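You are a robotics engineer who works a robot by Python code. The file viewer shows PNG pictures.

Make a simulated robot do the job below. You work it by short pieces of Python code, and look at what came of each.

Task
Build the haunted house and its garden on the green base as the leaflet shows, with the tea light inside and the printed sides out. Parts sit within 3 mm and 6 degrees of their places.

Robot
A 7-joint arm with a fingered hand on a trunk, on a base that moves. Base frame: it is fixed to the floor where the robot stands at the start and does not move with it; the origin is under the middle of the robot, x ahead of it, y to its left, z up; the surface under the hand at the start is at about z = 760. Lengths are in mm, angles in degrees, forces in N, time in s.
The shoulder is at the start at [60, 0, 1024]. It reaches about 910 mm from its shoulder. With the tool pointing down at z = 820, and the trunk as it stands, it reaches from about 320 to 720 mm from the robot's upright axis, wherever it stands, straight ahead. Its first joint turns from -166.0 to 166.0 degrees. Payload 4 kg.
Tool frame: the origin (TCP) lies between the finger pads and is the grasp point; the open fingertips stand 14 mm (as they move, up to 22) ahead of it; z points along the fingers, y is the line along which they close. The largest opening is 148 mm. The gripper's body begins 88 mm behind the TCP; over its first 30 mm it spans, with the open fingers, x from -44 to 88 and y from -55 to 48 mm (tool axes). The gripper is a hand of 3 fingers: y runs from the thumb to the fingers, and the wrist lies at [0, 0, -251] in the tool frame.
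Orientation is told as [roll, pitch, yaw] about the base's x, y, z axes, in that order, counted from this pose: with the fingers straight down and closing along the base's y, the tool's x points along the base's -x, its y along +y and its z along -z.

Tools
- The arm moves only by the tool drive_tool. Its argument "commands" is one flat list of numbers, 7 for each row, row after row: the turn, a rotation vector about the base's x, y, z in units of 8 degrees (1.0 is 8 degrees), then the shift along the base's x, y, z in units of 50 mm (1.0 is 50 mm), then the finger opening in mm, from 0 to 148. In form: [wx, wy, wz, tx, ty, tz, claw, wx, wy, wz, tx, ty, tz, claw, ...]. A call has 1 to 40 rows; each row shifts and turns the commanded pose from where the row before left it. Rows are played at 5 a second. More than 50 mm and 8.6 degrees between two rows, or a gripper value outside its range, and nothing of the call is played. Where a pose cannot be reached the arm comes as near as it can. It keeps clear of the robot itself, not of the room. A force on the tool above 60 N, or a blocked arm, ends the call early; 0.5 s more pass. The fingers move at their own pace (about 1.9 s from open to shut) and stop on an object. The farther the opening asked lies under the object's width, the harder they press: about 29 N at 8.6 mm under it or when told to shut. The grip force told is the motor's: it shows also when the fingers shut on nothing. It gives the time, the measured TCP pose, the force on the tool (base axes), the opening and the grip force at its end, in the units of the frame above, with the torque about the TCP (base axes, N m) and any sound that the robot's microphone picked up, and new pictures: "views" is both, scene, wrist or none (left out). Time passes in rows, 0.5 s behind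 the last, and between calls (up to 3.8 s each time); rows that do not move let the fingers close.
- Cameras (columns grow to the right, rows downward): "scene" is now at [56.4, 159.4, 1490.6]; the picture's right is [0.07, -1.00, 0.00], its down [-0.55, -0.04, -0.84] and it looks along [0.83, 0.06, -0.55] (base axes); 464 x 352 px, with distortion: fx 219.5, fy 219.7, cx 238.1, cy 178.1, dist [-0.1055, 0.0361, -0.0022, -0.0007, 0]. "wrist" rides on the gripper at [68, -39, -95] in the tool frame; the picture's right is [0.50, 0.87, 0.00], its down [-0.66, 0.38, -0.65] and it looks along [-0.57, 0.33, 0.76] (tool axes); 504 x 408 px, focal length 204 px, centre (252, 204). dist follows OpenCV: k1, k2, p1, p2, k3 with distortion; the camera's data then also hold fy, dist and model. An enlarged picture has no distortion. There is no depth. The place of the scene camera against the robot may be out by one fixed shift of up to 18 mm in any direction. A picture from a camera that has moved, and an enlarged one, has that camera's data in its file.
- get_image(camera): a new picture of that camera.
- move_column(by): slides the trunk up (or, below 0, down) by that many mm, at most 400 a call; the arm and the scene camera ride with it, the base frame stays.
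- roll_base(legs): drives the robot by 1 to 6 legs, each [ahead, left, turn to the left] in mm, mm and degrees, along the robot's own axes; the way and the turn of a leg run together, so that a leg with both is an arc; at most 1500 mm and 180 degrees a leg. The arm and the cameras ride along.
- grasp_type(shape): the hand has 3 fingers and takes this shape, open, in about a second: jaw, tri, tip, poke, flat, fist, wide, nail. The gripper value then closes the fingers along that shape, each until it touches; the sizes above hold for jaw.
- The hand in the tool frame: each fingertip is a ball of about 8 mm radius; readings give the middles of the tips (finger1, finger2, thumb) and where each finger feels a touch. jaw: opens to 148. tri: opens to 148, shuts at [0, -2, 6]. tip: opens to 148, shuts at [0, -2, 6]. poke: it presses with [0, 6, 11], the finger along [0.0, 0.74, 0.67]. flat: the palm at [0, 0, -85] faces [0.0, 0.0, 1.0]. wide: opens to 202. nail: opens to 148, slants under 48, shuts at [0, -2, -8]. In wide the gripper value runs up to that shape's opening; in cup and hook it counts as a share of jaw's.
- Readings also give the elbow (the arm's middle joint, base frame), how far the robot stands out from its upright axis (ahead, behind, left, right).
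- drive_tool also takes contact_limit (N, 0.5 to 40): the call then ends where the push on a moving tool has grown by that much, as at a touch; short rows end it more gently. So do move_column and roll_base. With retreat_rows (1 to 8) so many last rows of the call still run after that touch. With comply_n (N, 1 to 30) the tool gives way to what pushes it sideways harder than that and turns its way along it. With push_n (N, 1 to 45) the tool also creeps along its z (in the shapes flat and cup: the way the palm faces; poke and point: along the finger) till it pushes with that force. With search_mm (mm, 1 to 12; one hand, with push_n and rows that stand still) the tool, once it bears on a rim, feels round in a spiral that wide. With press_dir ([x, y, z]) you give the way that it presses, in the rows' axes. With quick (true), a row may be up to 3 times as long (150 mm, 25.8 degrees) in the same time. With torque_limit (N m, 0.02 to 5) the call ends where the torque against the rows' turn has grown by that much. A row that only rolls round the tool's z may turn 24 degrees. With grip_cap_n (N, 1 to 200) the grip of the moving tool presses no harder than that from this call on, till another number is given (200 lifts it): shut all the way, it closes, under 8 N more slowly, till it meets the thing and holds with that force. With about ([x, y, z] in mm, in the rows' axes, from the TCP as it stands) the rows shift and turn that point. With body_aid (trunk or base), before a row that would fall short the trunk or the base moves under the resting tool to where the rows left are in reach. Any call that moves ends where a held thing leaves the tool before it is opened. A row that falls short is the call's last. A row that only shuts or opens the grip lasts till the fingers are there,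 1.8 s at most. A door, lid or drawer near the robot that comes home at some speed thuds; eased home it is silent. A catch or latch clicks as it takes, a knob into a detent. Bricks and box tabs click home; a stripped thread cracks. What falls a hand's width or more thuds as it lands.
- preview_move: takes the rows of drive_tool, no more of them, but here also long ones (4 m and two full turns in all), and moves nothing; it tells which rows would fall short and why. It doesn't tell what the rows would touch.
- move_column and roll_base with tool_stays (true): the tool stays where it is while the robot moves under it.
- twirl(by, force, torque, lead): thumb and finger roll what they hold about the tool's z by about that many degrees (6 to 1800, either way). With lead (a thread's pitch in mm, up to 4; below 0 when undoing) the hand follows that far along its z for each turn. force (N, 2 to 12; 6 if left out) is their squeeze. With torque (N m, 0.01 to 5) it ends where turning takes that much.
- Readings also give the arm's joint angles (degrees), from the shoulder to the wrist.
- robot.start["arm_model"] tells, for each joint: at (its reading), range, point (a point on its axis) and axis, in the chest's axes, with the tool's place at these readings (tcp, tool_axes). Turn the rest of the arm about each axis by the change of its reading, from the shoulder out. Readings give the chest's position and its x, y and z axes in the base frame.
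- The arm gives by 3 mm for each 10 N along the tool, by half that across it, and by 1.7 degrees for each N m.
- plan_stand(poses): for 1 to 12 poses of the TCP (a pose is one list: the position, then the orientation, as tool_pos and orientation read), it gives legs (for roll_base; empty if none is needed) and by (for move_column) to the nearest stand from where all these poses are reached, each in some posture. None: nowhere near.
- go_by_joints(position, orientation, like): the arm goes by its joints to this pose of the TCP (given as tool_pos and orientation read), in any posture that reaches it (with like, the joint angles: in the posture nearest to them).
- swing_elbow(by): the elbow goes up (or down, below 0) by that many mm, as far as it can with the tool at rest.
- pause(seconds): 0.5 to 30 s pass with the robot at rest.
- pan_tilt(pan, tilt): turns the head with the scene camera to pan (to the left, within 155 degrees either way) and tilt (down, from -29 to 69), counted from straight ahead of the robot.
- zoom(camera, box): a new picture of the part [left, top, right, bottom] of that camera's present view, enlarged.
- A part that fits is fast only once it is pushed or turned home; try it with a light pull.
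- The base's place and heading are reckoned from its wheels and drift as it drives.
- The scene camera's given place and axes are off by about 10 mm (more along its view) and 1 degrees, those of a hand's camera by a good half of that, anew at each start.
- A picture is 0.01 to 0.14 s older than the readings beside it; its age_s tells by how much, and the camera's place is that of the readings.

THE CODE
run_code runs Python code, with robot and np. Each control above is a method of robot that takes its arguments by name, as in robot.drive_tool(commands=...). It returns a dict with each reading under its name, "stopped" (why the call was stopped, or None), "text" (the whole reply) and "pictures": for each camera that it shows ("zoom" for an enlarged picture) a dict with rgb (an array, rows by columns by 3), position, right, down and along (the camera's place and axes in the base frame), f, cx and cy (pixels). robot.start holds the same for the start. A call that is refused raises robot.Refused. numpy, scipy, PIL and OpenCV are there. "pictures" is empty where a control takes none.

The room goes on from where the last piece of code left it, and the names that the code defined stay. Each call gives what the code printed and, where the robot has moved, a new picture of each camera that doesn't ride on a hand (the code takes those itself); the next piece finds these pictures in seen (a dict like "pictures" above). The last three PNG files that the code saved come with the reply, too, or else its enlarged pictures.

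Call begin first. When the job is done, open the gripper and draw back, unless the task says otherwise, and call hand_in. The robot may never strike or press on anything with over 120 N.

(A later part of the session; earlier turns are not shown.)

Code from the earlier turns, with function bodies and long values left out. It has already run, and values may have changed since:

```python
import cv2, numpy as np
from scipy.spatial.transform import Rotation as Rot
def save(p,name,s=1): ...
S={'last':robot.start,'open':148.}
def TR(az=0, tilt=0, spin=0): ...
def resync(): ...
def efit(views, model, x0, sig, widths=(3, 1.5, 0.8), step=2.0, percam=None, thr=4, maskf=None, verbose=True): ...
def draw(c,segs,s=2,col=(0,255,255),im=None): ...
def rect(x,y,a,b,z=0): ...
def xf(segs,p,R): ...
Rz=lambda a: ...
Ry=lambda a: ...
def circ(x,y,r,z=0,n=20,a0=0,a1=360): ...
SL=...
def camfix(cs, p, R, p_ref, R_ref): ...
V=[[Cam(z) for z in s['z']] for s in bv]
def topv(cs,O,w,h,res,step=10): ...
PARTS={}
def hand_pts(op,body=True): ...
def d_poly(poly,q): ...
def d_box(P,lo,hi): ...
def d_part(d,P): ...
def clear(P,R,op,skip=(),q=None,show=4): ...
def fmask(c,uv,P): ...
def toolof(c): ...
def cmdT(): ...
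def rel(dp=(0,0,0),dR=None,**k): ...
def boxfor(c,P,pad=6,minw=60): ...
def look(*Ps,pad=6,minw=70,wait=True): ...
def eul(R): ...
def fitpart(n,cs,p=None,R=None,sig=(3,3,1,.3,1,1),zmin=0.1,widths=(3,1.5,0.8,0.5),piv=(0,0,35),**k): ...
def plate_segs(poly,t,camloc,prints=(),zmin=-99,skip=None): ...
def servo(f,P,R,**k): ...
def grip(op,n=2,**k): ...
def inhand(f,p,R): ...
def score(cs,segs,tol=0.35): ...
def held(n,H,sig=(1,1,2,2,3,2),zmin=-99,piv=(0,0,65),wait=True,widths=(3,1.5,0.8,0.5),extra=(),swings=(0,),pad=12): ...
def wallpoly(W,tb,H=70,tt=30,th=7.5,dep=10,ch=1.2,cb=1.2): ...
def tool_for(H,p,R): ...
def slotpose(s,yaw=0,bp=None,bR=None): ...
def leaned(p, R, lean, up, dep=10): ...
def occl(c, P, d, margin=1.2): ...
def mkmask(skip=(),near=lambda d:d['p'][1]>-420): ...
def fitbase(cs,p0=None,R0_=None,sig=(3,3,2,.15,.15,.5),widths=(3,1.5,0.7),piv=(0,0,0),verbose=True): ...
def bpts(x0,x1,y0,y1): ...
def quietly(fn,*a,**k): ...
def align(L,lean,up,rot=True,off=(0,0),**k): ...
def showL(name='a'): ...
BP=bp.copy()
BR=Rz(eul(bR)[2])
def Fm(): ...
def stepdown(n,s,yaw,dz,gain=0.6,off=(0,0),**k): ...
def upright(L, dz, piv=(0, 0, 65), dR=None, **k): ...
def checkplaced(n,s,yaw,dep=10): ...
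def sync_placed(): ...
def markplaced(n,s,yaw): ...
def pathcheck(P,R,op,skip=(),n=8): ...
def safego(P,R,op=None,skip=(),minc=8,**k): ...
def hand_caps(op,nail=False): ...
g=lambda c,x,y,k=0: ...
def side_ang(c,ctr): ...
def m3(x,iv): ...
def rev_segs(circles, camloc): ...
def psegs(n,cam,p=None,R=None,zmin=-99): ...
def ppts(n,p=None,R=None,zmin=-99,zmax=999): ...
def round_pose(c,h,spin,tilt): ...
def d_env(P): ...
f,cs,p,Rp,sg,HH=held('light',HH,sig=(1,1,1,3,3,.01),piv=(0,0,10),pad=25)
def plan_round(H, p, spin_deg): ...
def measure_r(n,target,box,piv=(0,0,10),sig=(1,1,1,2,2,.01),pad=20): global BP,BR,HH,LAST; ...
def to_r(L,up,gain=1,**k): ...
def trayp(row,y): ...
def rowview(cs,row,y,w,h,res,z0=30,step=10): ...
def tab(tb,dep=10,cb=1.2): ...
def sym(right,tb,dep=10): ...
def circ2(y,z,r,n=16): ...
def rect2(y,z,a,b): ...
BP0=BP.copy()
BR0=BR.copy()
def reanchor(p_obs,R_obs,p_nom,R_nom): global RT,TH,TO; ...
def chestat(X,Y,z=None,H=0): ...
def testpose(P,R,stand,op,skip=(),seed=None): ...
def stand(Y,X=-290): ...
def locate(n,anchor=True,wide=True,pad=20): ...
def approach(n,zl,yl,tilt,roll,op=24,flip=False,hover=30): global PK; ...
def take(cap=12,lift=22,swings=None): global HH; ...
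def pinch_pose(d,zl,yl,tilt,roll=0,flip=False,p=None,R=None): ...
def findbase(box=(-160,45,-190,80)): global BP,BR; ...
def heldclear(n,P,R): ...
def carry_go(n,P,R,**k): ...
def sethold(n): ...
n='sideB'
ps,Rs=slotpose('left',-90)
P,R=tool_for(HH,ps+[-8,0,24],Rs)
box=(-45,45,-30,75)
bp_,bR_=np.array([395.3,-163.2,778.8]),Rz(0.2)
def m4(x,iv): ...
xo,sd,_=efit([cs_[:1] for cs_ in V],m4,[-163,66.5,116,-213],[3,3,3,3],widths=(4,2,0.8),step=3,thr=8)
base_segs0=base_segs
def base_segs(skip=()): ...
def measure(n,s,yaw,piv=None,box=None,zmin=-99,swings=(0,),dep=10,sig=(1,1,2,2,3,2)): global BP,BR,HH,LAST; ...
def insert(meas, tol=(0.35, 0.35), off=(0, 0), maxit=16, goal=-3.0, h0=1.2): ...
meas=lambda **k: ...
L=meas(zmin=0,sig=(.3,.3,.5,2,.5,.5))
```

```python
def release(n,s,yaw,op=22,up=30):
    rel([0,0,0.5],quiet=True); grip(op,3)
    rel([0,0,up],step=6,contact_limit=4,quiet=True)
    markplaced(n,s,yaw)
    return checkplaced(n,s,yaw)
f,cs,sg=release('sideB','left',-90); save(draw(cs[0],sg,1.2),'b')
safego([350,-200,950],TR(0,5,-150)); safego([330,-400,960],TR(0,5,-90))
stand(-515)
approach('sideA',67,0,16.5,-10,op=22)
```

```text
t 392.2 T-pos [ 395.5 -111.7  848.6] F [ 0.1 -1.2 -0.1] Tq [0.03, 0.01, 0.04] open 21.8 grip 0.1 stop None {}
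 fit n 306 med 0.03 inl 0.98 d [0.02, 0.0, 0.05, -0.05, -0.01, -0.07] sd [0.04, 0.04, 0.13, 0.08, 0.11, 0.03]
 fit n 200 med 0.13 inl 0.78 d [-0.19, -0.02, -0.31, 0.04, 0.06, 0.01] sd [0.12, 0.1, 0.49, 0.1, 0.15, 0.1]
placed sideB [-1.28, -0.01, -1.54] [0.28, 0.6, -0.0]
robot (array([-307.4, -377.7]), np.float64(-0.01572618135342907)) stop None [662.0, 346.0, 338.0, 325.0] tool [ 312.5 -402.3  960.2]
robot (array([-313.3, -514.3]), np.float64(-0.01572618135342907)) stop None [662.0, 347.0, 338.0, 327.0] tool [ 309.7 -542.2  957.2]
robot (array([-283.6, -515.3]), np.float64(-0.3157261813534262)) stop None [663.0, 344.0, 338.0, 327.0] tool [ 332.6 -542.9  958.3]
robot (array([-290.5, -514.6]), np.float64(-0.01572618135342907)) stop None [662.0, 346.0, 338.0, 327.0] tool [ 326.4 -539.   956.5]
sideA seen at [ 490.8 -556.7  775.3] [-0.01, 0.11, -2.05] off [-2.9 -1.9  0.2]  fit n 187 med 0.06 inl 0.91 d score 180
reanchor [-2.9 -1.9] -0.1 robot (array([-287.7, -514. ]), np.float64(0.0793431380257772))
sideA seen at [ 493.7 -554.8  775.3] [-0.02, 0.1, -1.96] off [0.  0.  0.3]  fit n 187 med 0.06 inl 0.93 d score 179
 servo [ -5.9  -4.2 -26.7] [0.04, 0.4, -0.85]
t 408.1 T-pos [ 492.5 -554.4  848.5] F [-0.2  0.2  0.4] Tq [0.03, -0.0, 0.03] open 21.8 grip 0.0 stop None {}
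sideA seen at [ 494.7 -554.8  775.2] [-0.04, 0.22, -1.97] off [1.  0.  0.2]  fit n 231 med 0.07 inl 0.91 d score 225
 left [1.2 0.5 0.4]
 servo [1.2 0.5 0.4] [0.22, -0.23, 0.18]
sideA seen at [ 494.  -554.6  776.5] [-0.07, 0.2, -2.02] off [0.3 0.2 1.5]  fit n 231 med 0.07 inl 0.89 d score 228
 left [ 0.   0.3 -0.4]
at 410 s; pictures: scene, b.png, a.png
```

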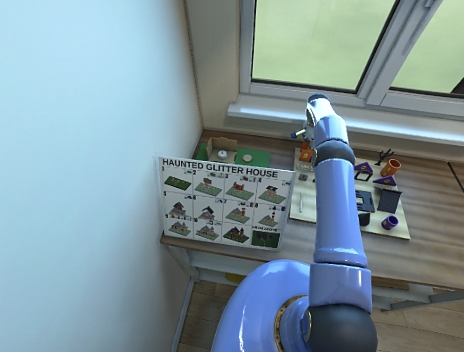

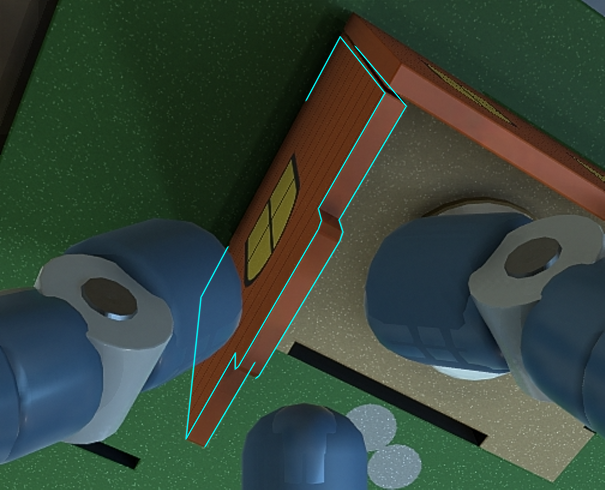

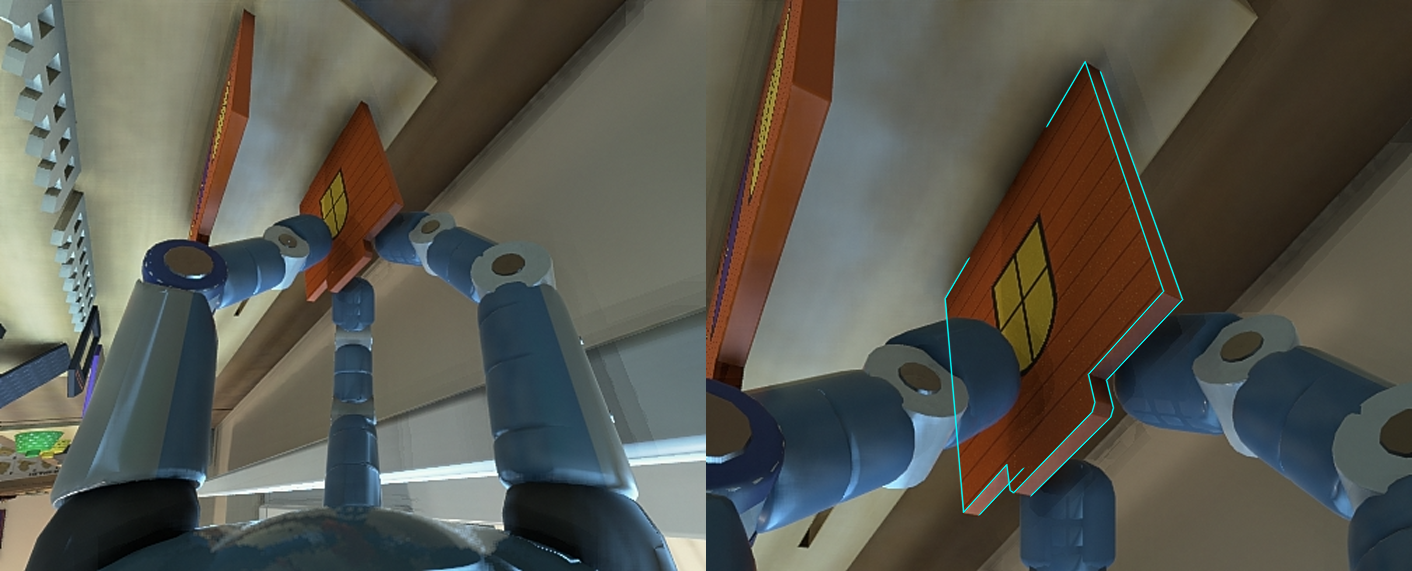

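```python
take()
```

```text
t 410.9 T-pos [ 493.3 -553.1  849.6] F [-0.4  1.2  0.4] Tq [0.01, 0.04, -0.01] open 15.7 grip 6.0 stop None {'touch': [[4.1, 2.3, 1.1], [-4.2, 1.3, 0.9], [-0.1, -5.5, 4.9]]}
t 411.9 T-pos [ 493.2 -553.2  849.7] F [-0.9 -0.2  0.4] Tq [-0.01, 0.04, -0.05] open 14.0 grip 11.8 stop None {'touch': [[2.7, 1.9, 1.9], [-3.9, 2.3, 0.8], [-0.2, -6.0, 5.9]]}
[[5.9, 4.7, 2.0], [-5.6, 4.9, 2.6], [0.1, -11.6, 4.6]]
t 414.1 T-pos [ 494.7 -553.   871.9] F [ 0.  -0.5  0.5] Tq [0.02, 0.03, 0.0] open 13.5 grip 11.6 stop None {'touch': [None, None, [0.4, -6.0, 4.5]]}
[[6.4, 4.3, 2.1], [-6.2, 4.5, 1.6], [0.1, -11.6, 4.6]]
fit n 266 med 0.08 inl 0.93 d [-0.12, 0.17, 0.15, -0.06, -0.01, 0.03] sd [0.26, 0.26, 0.33, 0.19, 0.07, 0.12] scores [254, 141, 108, 92, 69]
sideA at [ 515.  -554.6  802.6] [-0.58, -19.38, 1.61] in-hand pivot [0.68, -3.35, 5.3] turned [-0.66, -19.68, 3.44]
at 415 s; pictures: scene, a.png
```

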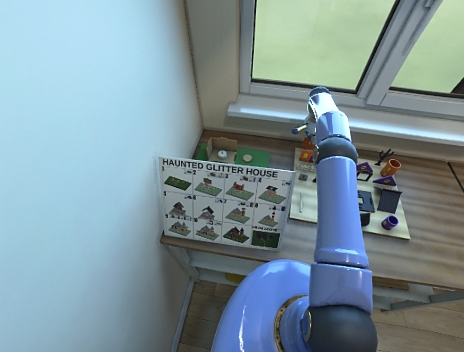

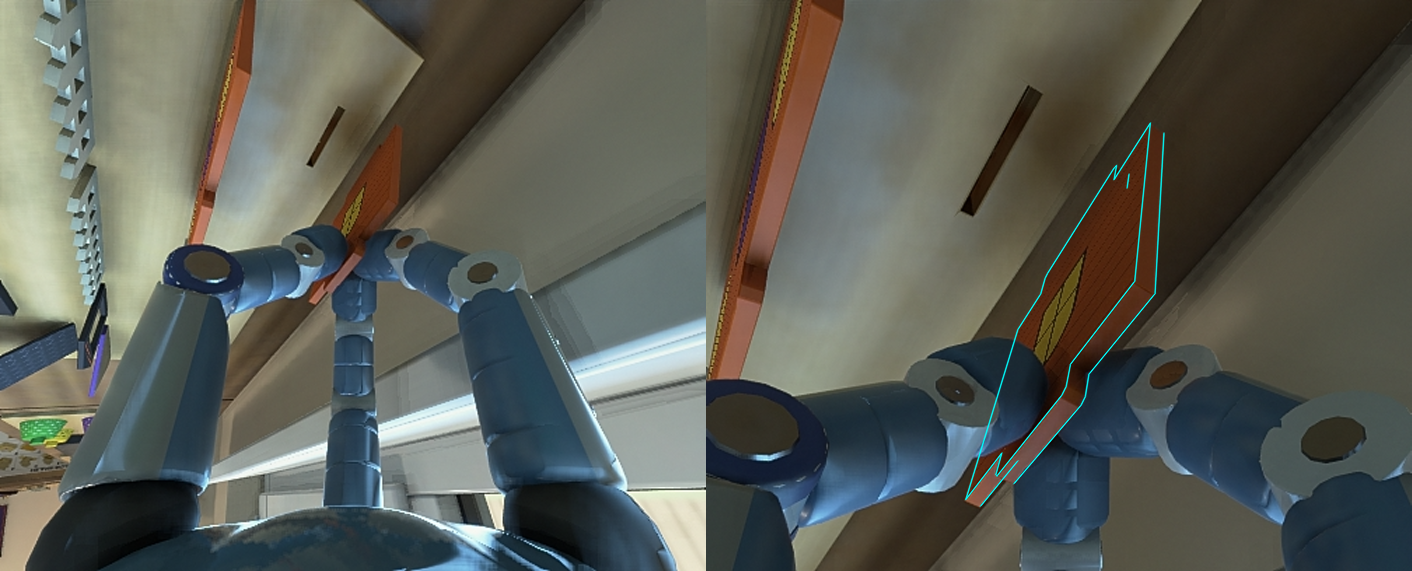

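```python
n='sideA'
rel([-25,0,75],step=15,quiet=True)
carry_go(n,[330,-520,970],TR(0,0,-90))
stand(-372)
f,cs,p,Rp,sg,HH=held(n,HH,piv=(0,0,67),swings=(0,-2,2),pad=20)
ps,Rs=slotpose('right',90)
P,R=tool_for(HH,ps+[-25,0,105],Rs)
carry_go(n,[340,-300,970],TR(0,0,-45)); carry_go(n,P,R); sethold(n); print(S['last']['joint angles'])
save(findbase(),'b')
f,cs,p,Rp,sg,HH=held(n,HH,piv=(0,0,67),swings=(0,-2,2),pad=20)
ps,Rs=slotpose('right',90)
P,R=tool_for(HH,ps+[-8,0,24],Rs); carry_go(n,P,R,step=12,minh=4)
box=(-100,45,-130,20)
meas=lambda **k:measure(n,'right',90,box=box,**k)
L=meas()
align(L,0,4,off=(-3,0),contact_limit=3)
L=meas(); showL()
```

```text
robot (array([-314.4, -512.2]), np.float64(0.0793431380257772)) stop None [672.0, 346.0, 338.0, 327.0] tool [ 307.9 -520.6  965.9]
robot (array([-305.5, -379. ]), np.float64(-0.020656861974217122)) stop None [672.0, 345.0, 339.0, 323.0] tool [ 314.7 -381.8  966.4]
robot (array([-291.4, -368.3]), np.float64(0.0793431380257772)) stop None [672.0, 336.0, 338.0, 322.0] tool [ 330.7 -375.4  967. ]
fit n 269 med 0.04 inl 0.94 d [-0.14, 0.14, 0.38, 0.01, -0.06, 0.03] sd [0.16, 0.21, 0.45, 0.19, 0.06, 0.08] scores [257, 257, 257]
sideA at [ 331.7 -362.   895.1] [9.75, -3.63, 0.41] in-hand pivot [0.34, -3.31, 5.14] turned [-0.11, -0.49, 0.04]
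OFF COMMAND [ 3.7  4.6 -3.4] t: 424.0
tool_pos: [1433.2, -15.0, 966.6]
orientation: [-0.1, -0.1, -113.3]
force: [-0.3, 0.3, -1.0]
torque: [-0.01, 0.01, 0.02]
opening: 13.4
finger_force: 12.0
shape: jaw
fingertips: [[6.4, 4.3, 2.1], [-6.2, 4.5, 1.6], [0.1, -11.6, 4.6]]
touch: [-, -, [-0.6, -5.6, 3.9]]
joint angles: [1.3, 47.0, 15.8, 66.6, -12.6, 67.8, -31.6]
elbow: [1256.8, 250.7, 1308.3]
joints allow a turn about the tool's z
[-4.5, 48.8, 21.2, 67.2, -25.5, 59.7, -60.1]
base [ 399.8 -164.9  779.5] [-0.01, 0.1, -0.19] score 718 364
reanchor [4.1 1.6] -0.14 robot (array([-294.8, -371.4]), np.float64(0.220626417205807))
fit n 271 med 0.05 inl 0.97 d [-0.07, -0.03, 0.14, 0.0, 0.02, 0.03] sd [0.27, 0.13, 0.44, 0.06, 0.18, 0.08] scores [266, 266, 265]
sideA at [ 366.3 -225.9  885.8] [-0.18, -0.68, 89.68] in-hand pivot [0.5, -3.32, 5.53] turned [0.26, -0.16, -0.09]
tab [-7.5, 0.88, 14.21] ang [0.1, -0.1, -0.2] | n 275 med 0.05 inl 0.96 [0.6, -3.39, 5.22] turned [0.02, 0.11, 0.08] | n 1036 med 0.14 inl 0.6 F [-0.3  0.1  0.1]
tab [-3.4, -0.19, 4.41] ang [-0.3, 0.0, 0.3] | n 270 med 0.05 inl 0.96 [0.57, -3.32, 5.45] turned [-0.02, 0.01, 0.03] | n 976 med 0.16 inl 0.63 F [ 0.   0.1 -0.1]
at 431 s; pictures: scene, b.png, a.png
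```

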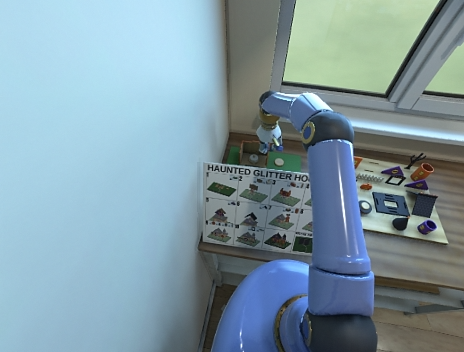

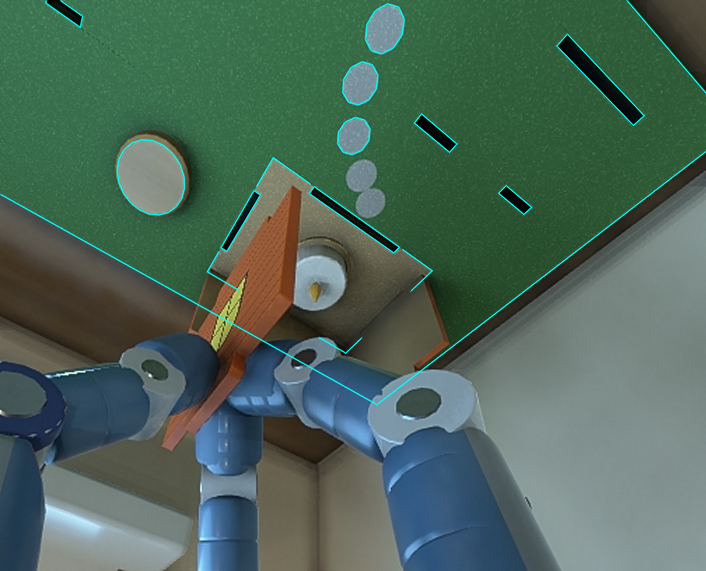

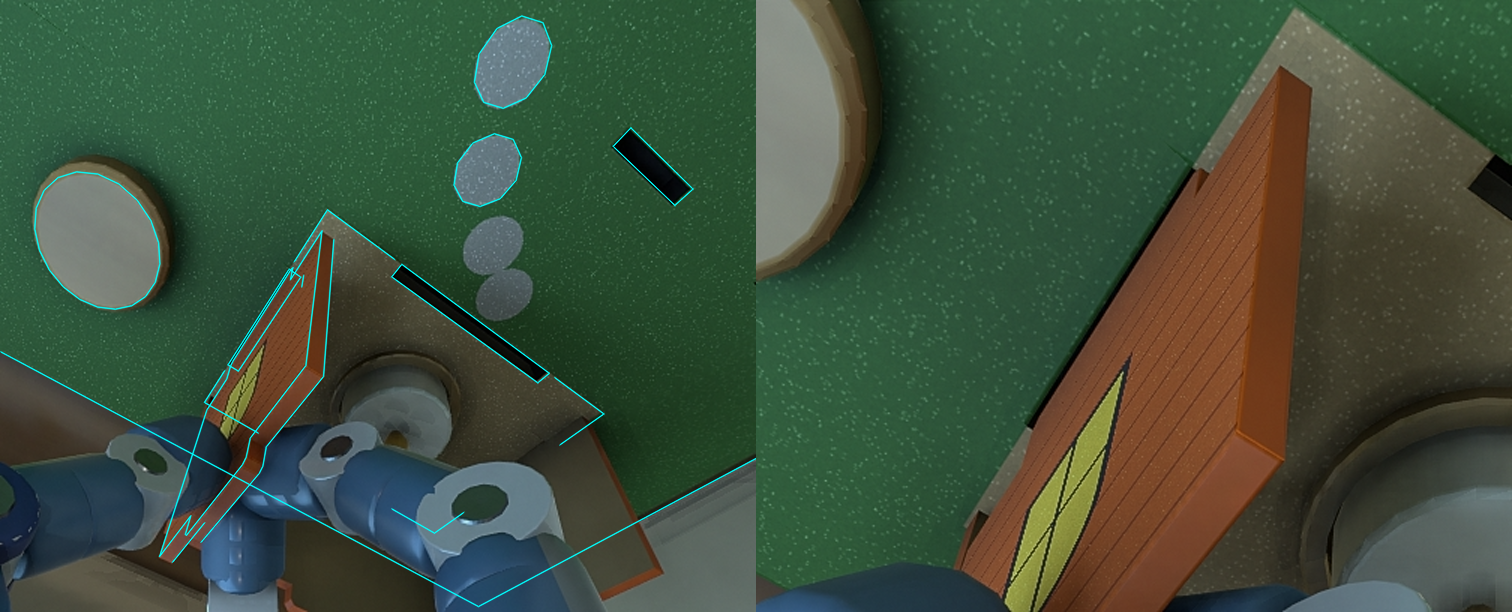

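```python
def seat(meas,dep=10,lim=3,**k):
    L=LAST; d=L['e'][2]+dep
    r=rel([0,0,-(d+2.0)],step=0.75,contact_limit=lim,quiet=True)
    L=meas(zmin=0,**k); showL(); return L
ok=insert(lambda:meas(sig=(.5,.5,.5,2,.7,1)),off=(-0.1,0))
if ok: L=seat(meas,sig=(.5,.5,.5,2,.7,1))
else: showL()
```

```text
tab [-0.95, 0.29, 1.59] ang [-0.3, 0.0, 0.4] | n 273 med 0.06 inl 0.95 [0.59, -3.34, 5.34] turned [0.02, -0.03, 0.01] | n 1002 med 0.17 inl 0.6 F [ 0.4 -0.2 -0.3]
tab [-0.05, -0.02, 1.38] ang [-0.2, -0.1, 0.3] | n 274 med 0.05 inl 0.91 [0.62, -3.4, 5.18] turned [0.04, -0.11, -0.05] | n 935 med 0.14 inl 0.72 F [ 0.3 -0.2 -0.3]
tab [0.21, 0.13, -0.14] ang [-0.2, -0.1, 0.3] | n 272 med 0.06 inl 0.90 [0.65, -3.46, 5.01] turned [0.03, -0.03, 0.0] | n 932 med 0.13 inl 0.75 F [-0.3  0.  -0. ]
tab [0.34, 0.19, -1.31] ang [-0.1, -0.2, 0.3] | n 275 med 0.05 inl 0.90 [0.69, -3.5, 4.85] turned [0.02, -0.04, 0.0] | n 931 med 0.13 inl 0.76 F [-0.4 -0.3 -0.2]
tab [0.34, 0.24, -3.01] ang [0.2, -0.9, 0.2] | n 268 med 0.08 inl 0.91 [0.71, -3.66, 4.33] turned [0.22, -0.69, -0.16] | n 936 med 0.11 inl 0.81 F [0.5 0.1 0. ]
IN
t 439.7 T-pos [ 394.2 -222.9  851.3] F [0.4 0.  1.3] Tq [0.03, -0.0, 0.0] open 13.5 grip 12.4 stop stopped in row 12: the force on the tool changed by as much as was asked; the commanded pose now lies on the row's line, as far along as the tool got {'touch': [None, None, [-0.2, -6.2, 3.7]]}
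tab [-0.38, -0.23, -10.14] ang [0.3, 0.1, 0.1] | n 232 med 0.05 inl 0.94 [0.66, -3.51, 4.6] turned [-0.08, 0.98, -0.08] | n 883 med 0.09 inl 0.87 F [0.1 0.  1.2]
at 440 s; pictures: scene, a.png
```

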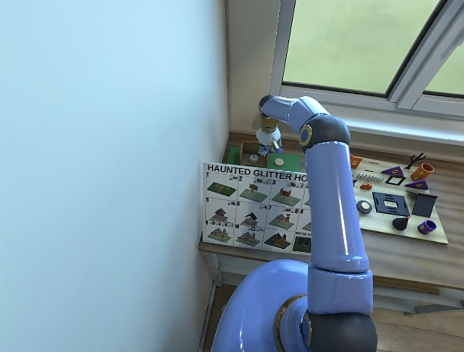

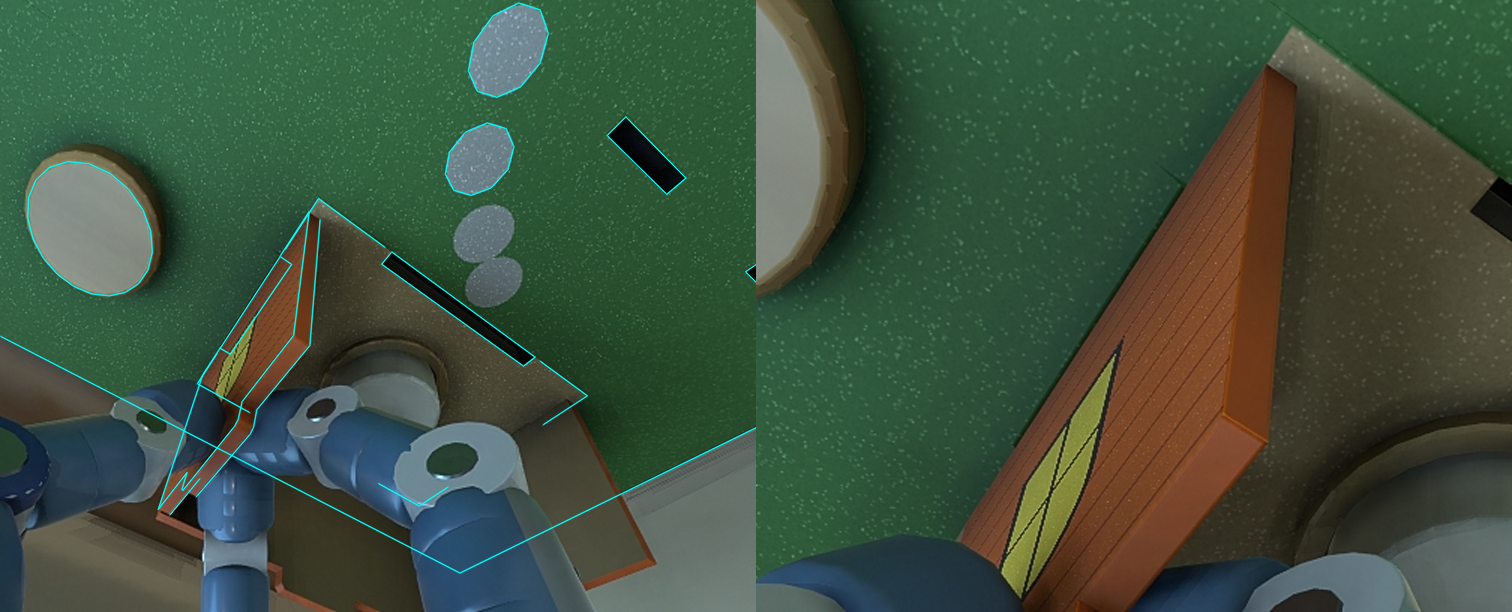

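```python
f,cs,sg=release('sideA','right',90); save(draw(cs[0],sg,1.2),'b')
safego([350,-260,950],TR(0,5,-30)); safego([330,-400,960],TR(0,5,-90))
stand(-560)
approach('front',65,0,4.5,0,op=24)
```

```text
t 442.5 T-pos [ 395.6 -222.1  851.8] F [-0.3 -0.2  0.4] Tq [0.02, 0.0, 0.04] open 21.0 grip 0.0 stop None {}
 fit n 315 med 0.09 inl 0.80 d [0.08, 0.09, 0.05, -0.07, 0.0, 0.04] sd [0.04, 0.06, 0.11, 0.09, 0.09, 0.04]
 fit n 223 med 0.05 inl 0.86 d [-0.22, -0.07, 0.74, 0.11, 0.04, -0.01] sd [0.28, 0.1, 0.63, 0.09, 0.22, 0.09]
placed sideA [-0.5, -0.63, 2.22] [0.22, -0.52, -0.1]
robot (array([-314.9, -373.6]), np.float64(-0.279373582794193)) stop None [668.0, 345.0, 338.0, 322.0] tool [ 314.4 -401.7  960.3]
robot (array([-305.8, -562.1]), np.float64(0.220626417205807)) stop None [669.0, 345.0, 339.0, 303.0] tool [ 323.1 -581.7  959.2]
robot (array([-288.7, -555.1]), np.float64(0.02062641720580416)) stop None [669.0, 346.0, 339.0, 304.0] tool [ 337.3 -583.   958.9]
front seen at [ 437.3 -578.2  775.5] [-0.27, -1.01, -2.27] off [-0.6 -4.5  0.2]  fit n 242 med 0.05 inl 0.93 d score 229
reanchor [-0.6 -4.5] -0.29 robot (array([-288.2, -554.4]), np.float64(0.3143690209884511))
front seen at [ 438.  -573.8  775.6] [-0.3, -1.04, -1.98] off [ 0.  -0.   0.3]  fit n 245 med 0.06 inl 0.94 d score 235
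 servo [ -1.6  -6.  -29.4] [-0.44, 0.07, -0.08]
t 457.1 T-pos [ 441.4 -573.4  847.2] F [-0.8 -0.5  0.3] Tq [-0.02, -0.0, 0.03] open 22.5 grip 0.0 stop None {}
front seen at [ 436.7 -572.3  775.9] [0.02, 0.07, -1.81] off [-1.2  1.4  0.6]  fit n 316 med 0.05 inl 0.84 d score 271
 left [-2.   0.1 -0.2]
 servo [-2.   0.1 -0.2] [-0.01, 0.11, -0.01]
front seen at [ 437.8 -573.6  775.5] [-0.01, 0.11, -1.85] off [-0.1  0.2  0.2]  fit n 321 med 0.05 inl 0.85 d score 274
 left [-0.   0.5 -0. ]
at 459 s; pictures: scene, b.png, a.png
```

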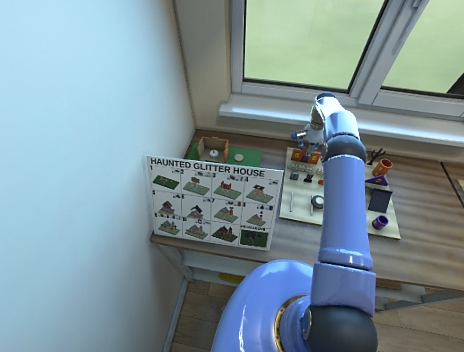

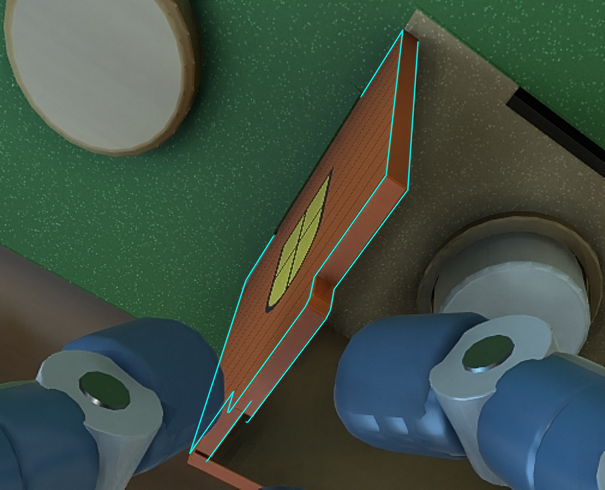

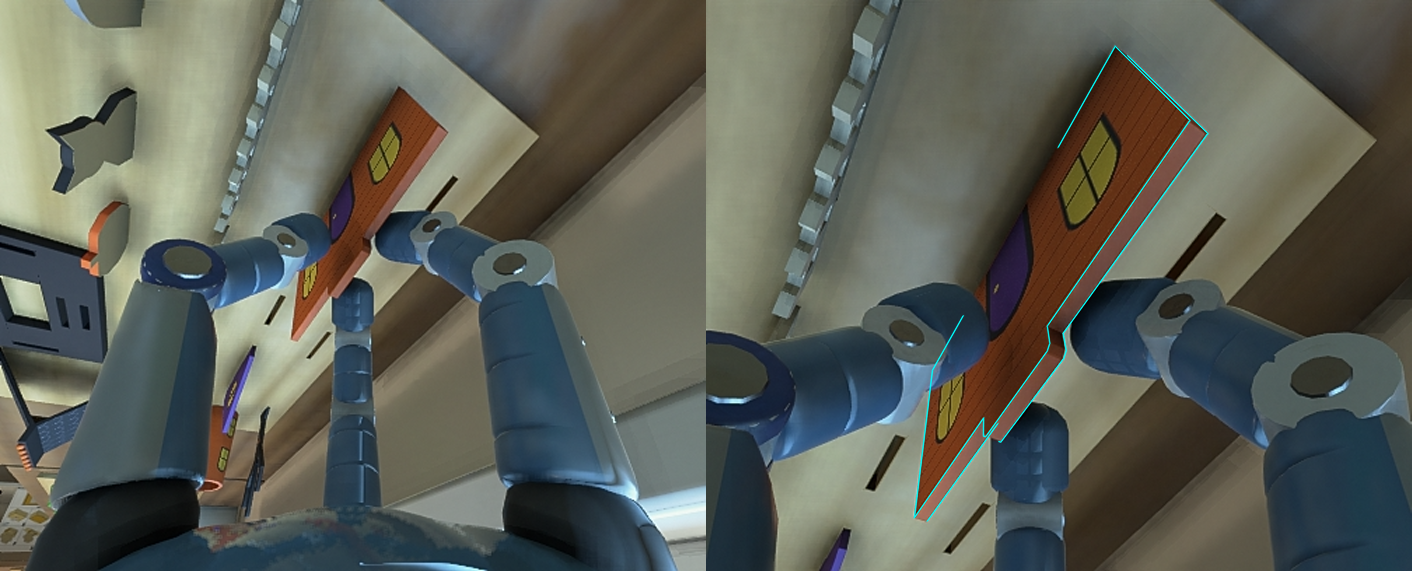

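```python
take()
n='front'
rel([-10,0,75],step=15,quiet=True)
carry_go(n,[330,-560,970],TR(0,0,-90))
stand(-372); resync()
f,cs,p,Rp,sg,HH=held(n,HH,swings=(0,-2,2),pad=20)
ps,Rs=slotpose('front',0)
P,R=tool_for(HH,ps+[-20,0,105],Rs)
carry_go(n,P,R); sethold(n); print(S['last']['joint angles'])
save(findbase(),'b')
ps,Rs=slotpose('front',0)
P,R=tool_for(HH,ps+[-10,0,24],Rs); carry_go(n,P,R,step=12,minh=4)
box=(-130,0,-70,90)
meas=lambda **k:measure(n,'front',0,box=box,**k)
L=meas()
align(L,0,4,off=(-3,0),contact_limit=3)
L=meas(); showL()
```

```text
t 460.1 T-pos [ 439.5 -572.9  846.9] F [-0.2  0.2  0.2] Tq [-0.02, 0.02, -0.02] open 12.9 grip 2.3 stop None {'touch': [[8.0, -1.5, 2.4], [-7.9, -1.2, 3.7], [0.3, -4.7, 4.9]]}
t 461.2 T-pos [ 439.4 -573.   846.6] F [-0.4 -0.1 -0.2] Tq [0.01, -0.0, 0.02] open 12.9 grip 12.2 stop None {'touch': [[3.5, 1.2, 2.3], [-3.5, 0.5, 3.0], [-0.6, -5.6, 4.7]]}
[[6.2, 4.4, 3.3], [-5.3, 4.7, 3.2], [-0.2, -10.4, 4.3]]
t 463.4 T-pos [ 437.2 -573.9  868.5] F [-0.7 -0.1  1. ] Tq [0.01, -0.03, 0.02] open 10.8 grip 12.1 stop None {'touch': [[3.6, 1.7, 2.6], None, [0.5, -5.4, 4.3]]}
[[6.6, 4.5, 2.5], [-6.4, 5.1, 2.7], [0.2, -11.0, 4.9]]
fit n 343 med 0.05 inl 0.89 d [0.02, -0.26, -0.09, 0.19, -0.01, 0.1] sd [0.1, 0.07, 0.26, 0.09, 0.05, 0.05] scores [309, 308, 214, 205, 202]
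front at [ 445.5 -574.2  798.9] [-0.88, -7.6, -1.3] in-hand pivot [0.31, -2.72, 6.28] turned [-1.07, -7.73, 0.52]
robot (array([-308.7, -558.9]), np.float64(-0.08563097901154038)) stop None [672.0, 342.0, 338.0, 304.0] tool [ 312.8 -561.6  968.5]
robot (array([-315.5, -375. ]), np.float64(0.5143690209884539)) stop None [671.0, 343.0, 337.0, 320.0] tool [ 309.7 -377.7  968.7]
robot (array([-285.5, -370. ]), np.float64(-0.2856309790115432)) stop None [672.0, 321.0, 338.0, 319.0] tool [ 336.5 -378.3  968.7]
robot (array([-291. , -368.2]), np.float64(0.11436902098846247)) stop None [671.0, 326.0, 338.0, 319.0] tool [ 330.3 -378.2  969.7]
fit n 341 med 0.05 inl 0.87 d [-0.02, -0.22, 0.0, 0.15, -0.02, 0.05] sd [0.09, 0.06, 0.28, 0.1, 0.05, 0.05] scores [313, 313, 313]
front at [ 333.8 -378.6  896.9] [-0.08, -3.63, -0.17] in-hand pivot [0.25, -2.68, 6.38] turned [0.19, -0.4, -0.38]
[-16.7, 56.3, 4.9, 50.1, -2.5, 76.8, 20.7]
base [ 397.3 -165.7  779.3] [-0.13, 0.05, 0.01] score 700 696
reanchor [1.7 0.8] 0.06 robot (array([-292.9, -368.4]), np.float64(0.05651311126879932))
tab [-7.33, -0.61, 14.43] ang [-0.0, -0.3, -0.3] | n 358 med 0.05 inl 0.93 [0.24, -2.62, 6.45] turned [0.11, -0.24, -0.03] | n 1098 med 0.07 inl 0.8 F [ 0.  -0.3 -0.4]
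tab [-2.51, 0.32, 2.17] ang [-1.4, -0.3, -0.1] | n 343 med 0.07 inl 0.95 [1.73, -2.59, 6.55] turned [-1.38, 0.0, -0.28] | n 1021 med 0.07 inl 0.9 F [-0.2 -0.2 -0.2]
at 479 s; pictures: scene, b.png, a.png
```

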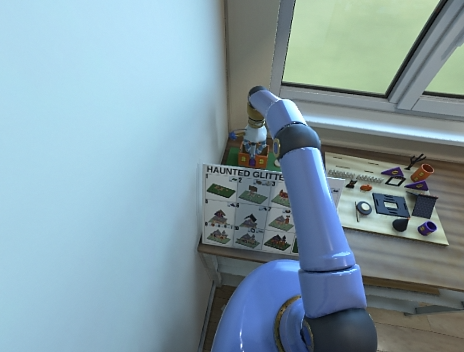

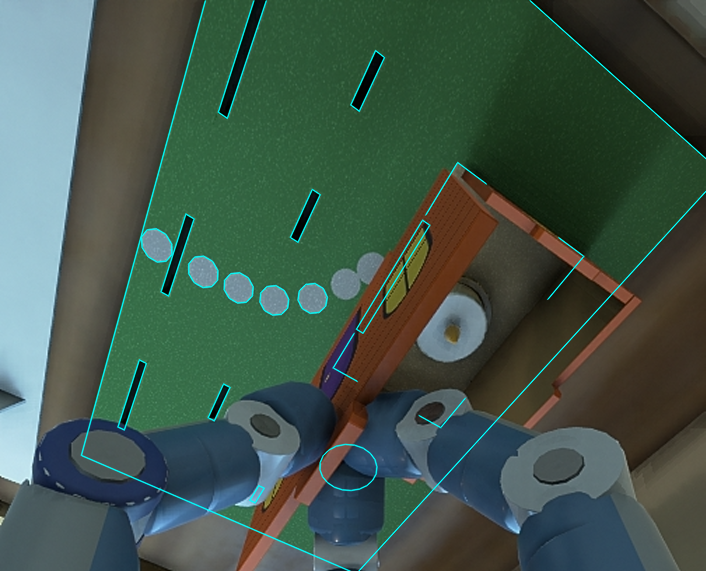

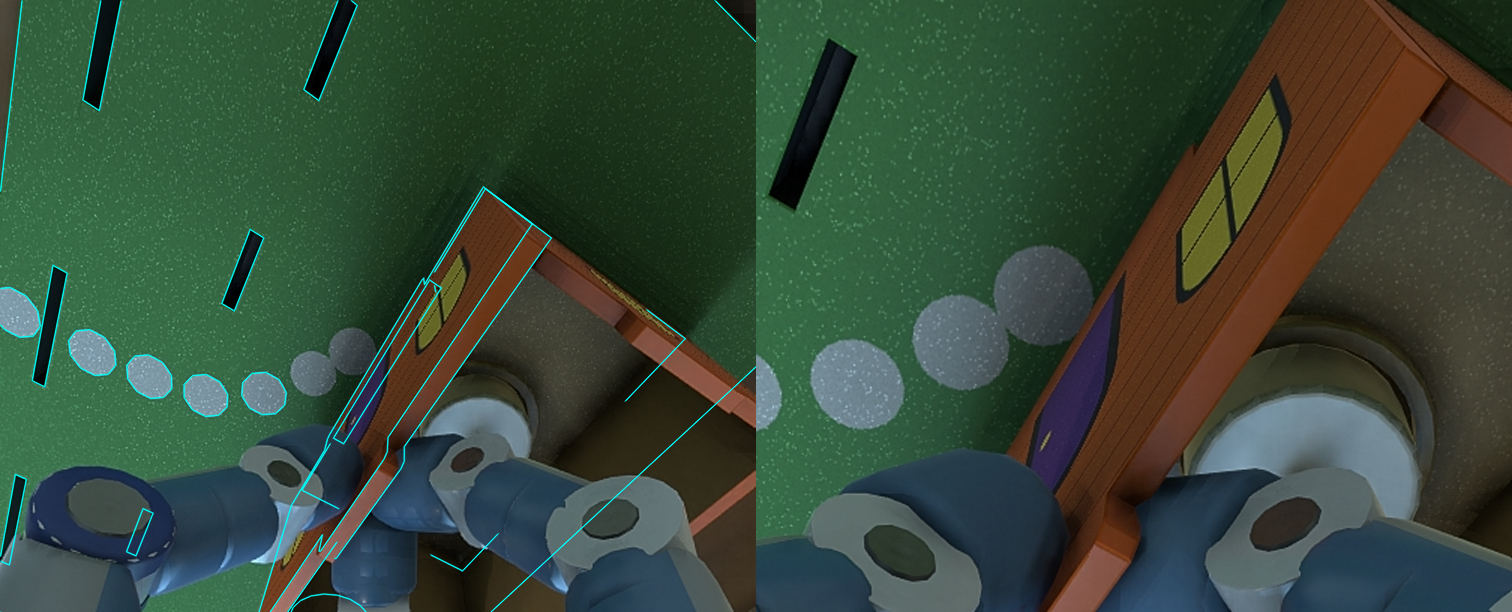

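```python
psegs0=psegs
def psegs(n,cam,p=None,R=None,zmin=-99):
    s=psegs0(n,cam,p,R,zmin); fl=PARTS[n].get('keep')
    return s if fl is None else np.array([g for g in s if fl(g)])
PARTS['front']['keep']=lambda g: not (abs(g[0][1])>59 and abs(g[1][1])>59)
pt,Rt=toolof(LAST['f']); R1=Rt.T@Rot.from_rotvec([1.38,0,0.28],degrees=True).as_matrix()@Rt@HH[1]
HH=(np.array([0.24,-2.62,6.45])-R1@[0,0,65],R1)
TIGHT=(.3,.03,.03,.03,2,.5)
L=meas(sig=TIGHT)
ok=insert(lambda:meas(sig=TIGHT),off=(-0.2,0))
showL()
```

```text
tab [-2.5, 0.64, 2.28] ang [-0.0, -0.3, 0.2] | n 234 med 0.05 inl 0.94 [0.24, -2.63, 6.45] turned [0.01, -0.04, 0.04] | n 1026 med 0.07 inl 0.9 F [ 0.2  0.1 -0.4]
tab [-0.19, 0.15, 0.86] ang [-0.0, -0.4, 0.2] | n 237 med 0.06 inl 0.93 [0.25, -2.63, 6.46] turned [0.01, -0.05, 0.02] | n 1063 med 0.07 inl 0.9 F [-0.2  0.1  0.1]
tab [-0.03, 0.33, -0.54] ang [0.0, -0.4, 0.3] | n 237 med 0.06 inl 0.93 [0.25, -2.61, 6.46] turned [0.01, -0.0, 0.01] | n 1052 med 0.06 inl 0.9 F [ 0.4  0.  -0.5]
tab [-0.29, 0.42, -1.43] ang [0.0, -0.6, 0.1] | n 225 med 0.07 inl 0.93 [0.25, -2.6, 6.46] turned [0.01, -0.19, -0.13] | n 1033 med 0.06 inl 0.9 F [-0.2 -0.2 -0.2]
tab [0.31, -0.37, -3.59] ang [0.0, -0.7, 0.1] | n 230 med 0.07 inl 0.90 [0.26, -2.57, 6.47] turned [0.01, -0.17, -0.03] | n 1029 med 0.07 inl 0.9 F [ 0.2  0.2 -0.7]
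IN
at 484 s; pictures: scene, a.png
```

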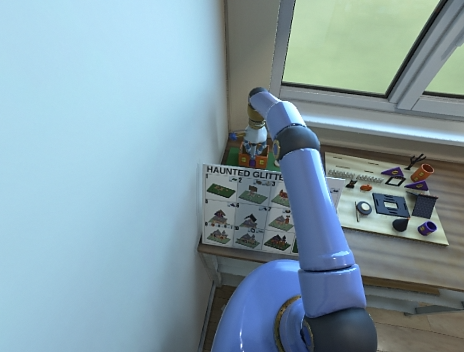

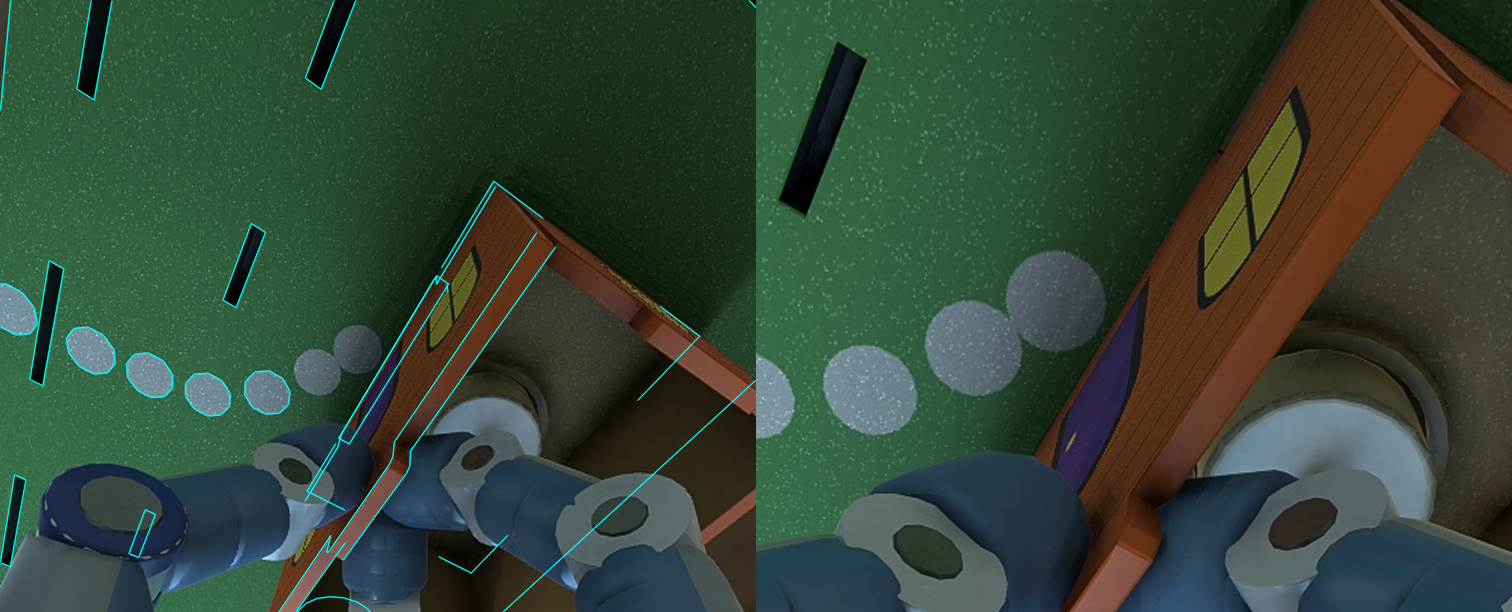

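```python
L=seat(meas,sig=(.3,.1,.5,.2,2,.5))
f,cs,sg=release('front','front',0,op=24)
hv=[]
hp=np.array([[x,y,z] for x in(-42,42) for y in(-62,62) for z in (0,78)])@BR.T+BP
for P,R in [([370,-170,930],TR(10,12,-90)),([310,-200,900],TR(10,15,-30)),([390,-270,900],TR(45,15,40))]:
    safego(P,R,op=120); f,cs=look(hp,bpts(-160,60,-200,110),pad=5); hv.append((f,cs))
save(np.hstack([draw(h[1][0],[],1.25) for h in hv]),'a')
```

```text
t 487.0 T-pos [ 357.9 -166.4  850.9] F [-0.7 -0.7  1. ] Tq [0.01, -0.04, -0.04] open 9.9 grip 11.8 stop stopped in row 12: the force on the tool changed by as much as was asked; the commanded pose now lies on the row's line, as far along as the tool got {'touch': [None, None, [-0.5, -4.7, 4.7]]}
tab [0.01, 0.13, -10.34] ang [0.1, -0.6, 0.1] | n 189 med 0.06 inl 0.98 [0.18, -2.54, 6.5] turned [0.12, 0.09, 0.02] | n 918 med 0.06 inl 0.91 F [-0.2 -0.2  1.6]
t 489.6 T-pos [ 357.8 -166.8  851.5] F [ 0.5 -0.7 -0.1] Tq [-0.01, 0.0, 0.0] open 25.2 grip 0.0 stop None {}
 fit n 319 med 0.04 inl 0.95 d [0.07, 0.09, 0.28, 0.0, -0.06, -0.01] sd [0.04, 0.06, 0.2, 0.09, 0.1, 0.03]
 fit n 198 med 0.09 inl 0.98 d [0.09, -0.41, -0.83, -0.08, 0.07, -0.04] sd [0.12, 0.75, 0.76, 0.56, 0.08, 0.12]
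placed front [0.1, -1.17, -2.54] [-0.24, 0.35, 0.14]
at 499 s; pictures: scene, a.png
```

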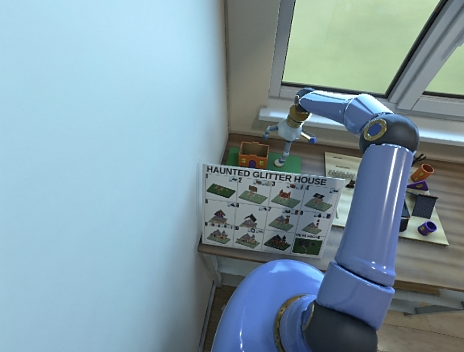

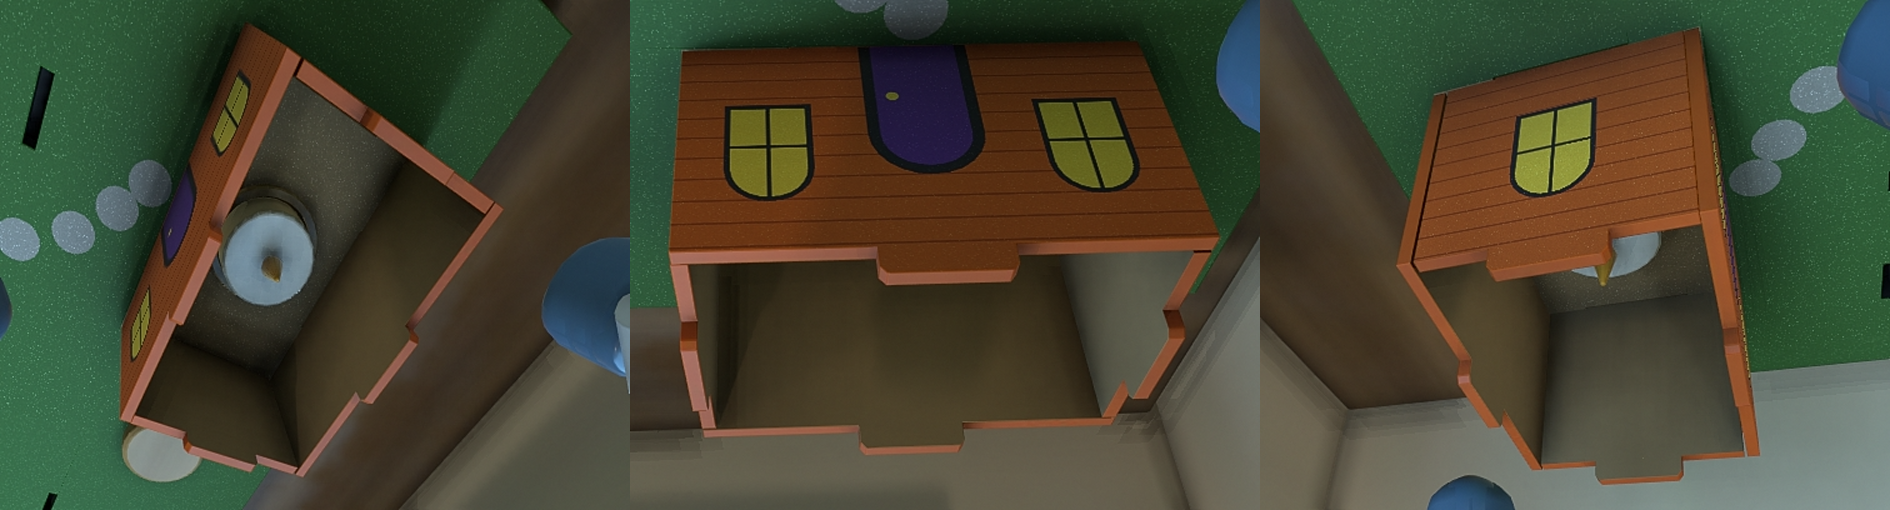

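```python
BP=BP0.copy(); BR=BR0.copy(); sync_placed(); HC=[]
for f,cs in hv:
    for c in [f]+cs: c.op=120
    bp,bR=fitbase([f],widths=(3,2),verbose=False); bp,bR=fitbase([f]+cs,bp,bR,widths=(1.2,0.6))
    camfix([f]+cs,bp,bR,BP0,BR0); HC.append(cs[0])
WALLS=['back','front','sideA','sideB']
for n in WALLS:
    PARTS[n]['keep']=lambda g: min(g[0][2],g[1][2])>69
    d=PARTS[n]
    def m5(x,iv,d=d,n=n):
        R=d['R']@Ry(x[3])@Rz(x[4]); return xf(psegs(n,HC[iv]),d['p']+d['R']@x[:3],R)
    x,sd,_=efit([[c] for c in HC],m5,np.zeros(5),[.3,.5,1,2,.5],widths=(1.5,1,0.5),step=1.5,verbose=False)
    tp=(d['p']+d['R']@x[:3]+d['R']@Ry(x[3])@[0,0,74]-BP0)@BR0
    print(n,x.round(2).tolist(),'top tab',tp.round(2).tolist())
safego([330,-400,960],TR(0,5,-60))
stand(-700,-300); resync()
cv_=[]
cp_=np.array([[265+i*60,-754+j*80,780] for i in(-1,1) for j in(-1,1)])
for P,R in [([260,-750,900],TR(0,0,-90)),([230,-760,900],TR(0,10,-30)),([300,-750,900],TR(0,0,-200))]:
    safego(P,R,op=140); f,cs=look(cp_,pad=5); cv_.append((f,cs))
save(np.hstack([topv([h[1][0]],[265,-754,783.5],170,130,3.7,10) for h in cv_]),'a')
```

```text
fit n 1659 med 0.10 inl 0.81 d [-0.0, 0.04, 0.0, -0.02, 0.03, 0.01] sd [0.02, 0.03, 0.04, 0.01, 0.02, 0.01]
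 fit n 1286 med 0.11 inl 0.74 d [0.05, 0.03, -0.07, -0.03, 0.02, -0.04] sd [0.02, 0.03, 0.03, 0.01, 0.02, 0.01]
 fit n 1269 med 0.08 inl 0.86 d [-0.03, 0.03, -0.02, 0.01, 0.02, 0.01] sd [0.02, 0.04, 0.04, 0.01, 0.03, 0.01]
back [-0.09, -0.41, 0.06, -0.15, -0.07] top tab [38.38, 0.41, 74.06]
front [-0.01, -0.05, 0.14, 0.04, 0.16] top tab [-38.01, -0.05, 74.14]
sideA [0.1, 0.15, 0.06, -0.18, 0.46] top tab [-0.15, -58.21, 74.06]
sideB [-0.13, 0.17, 0.07, -0.03, 0.11] top tab [0.17, 58.24, 74.07]
robot (array([-306.2, -370.4]), np.float64(-0.14348688873120352)) stop None [698.0, 339.0, 338.0, 319.0] tool [ 312.  -400.2  960.5]
robot (array([-316.7, -694.8]), np.float64(0.05651311126879932)) stop None [699.0, 339.0, 337.0, 317.0] tool [ 310.5 -726.9  960.6]
robot (array([-296.5, -700.6]), np.float64(-0.24348688873121205)) stop None [699.0, 346.0, 338.0, 315.0] tool [ 327.2 -733.3  960. ]
at 517 s; pictures: scene, a.png
```

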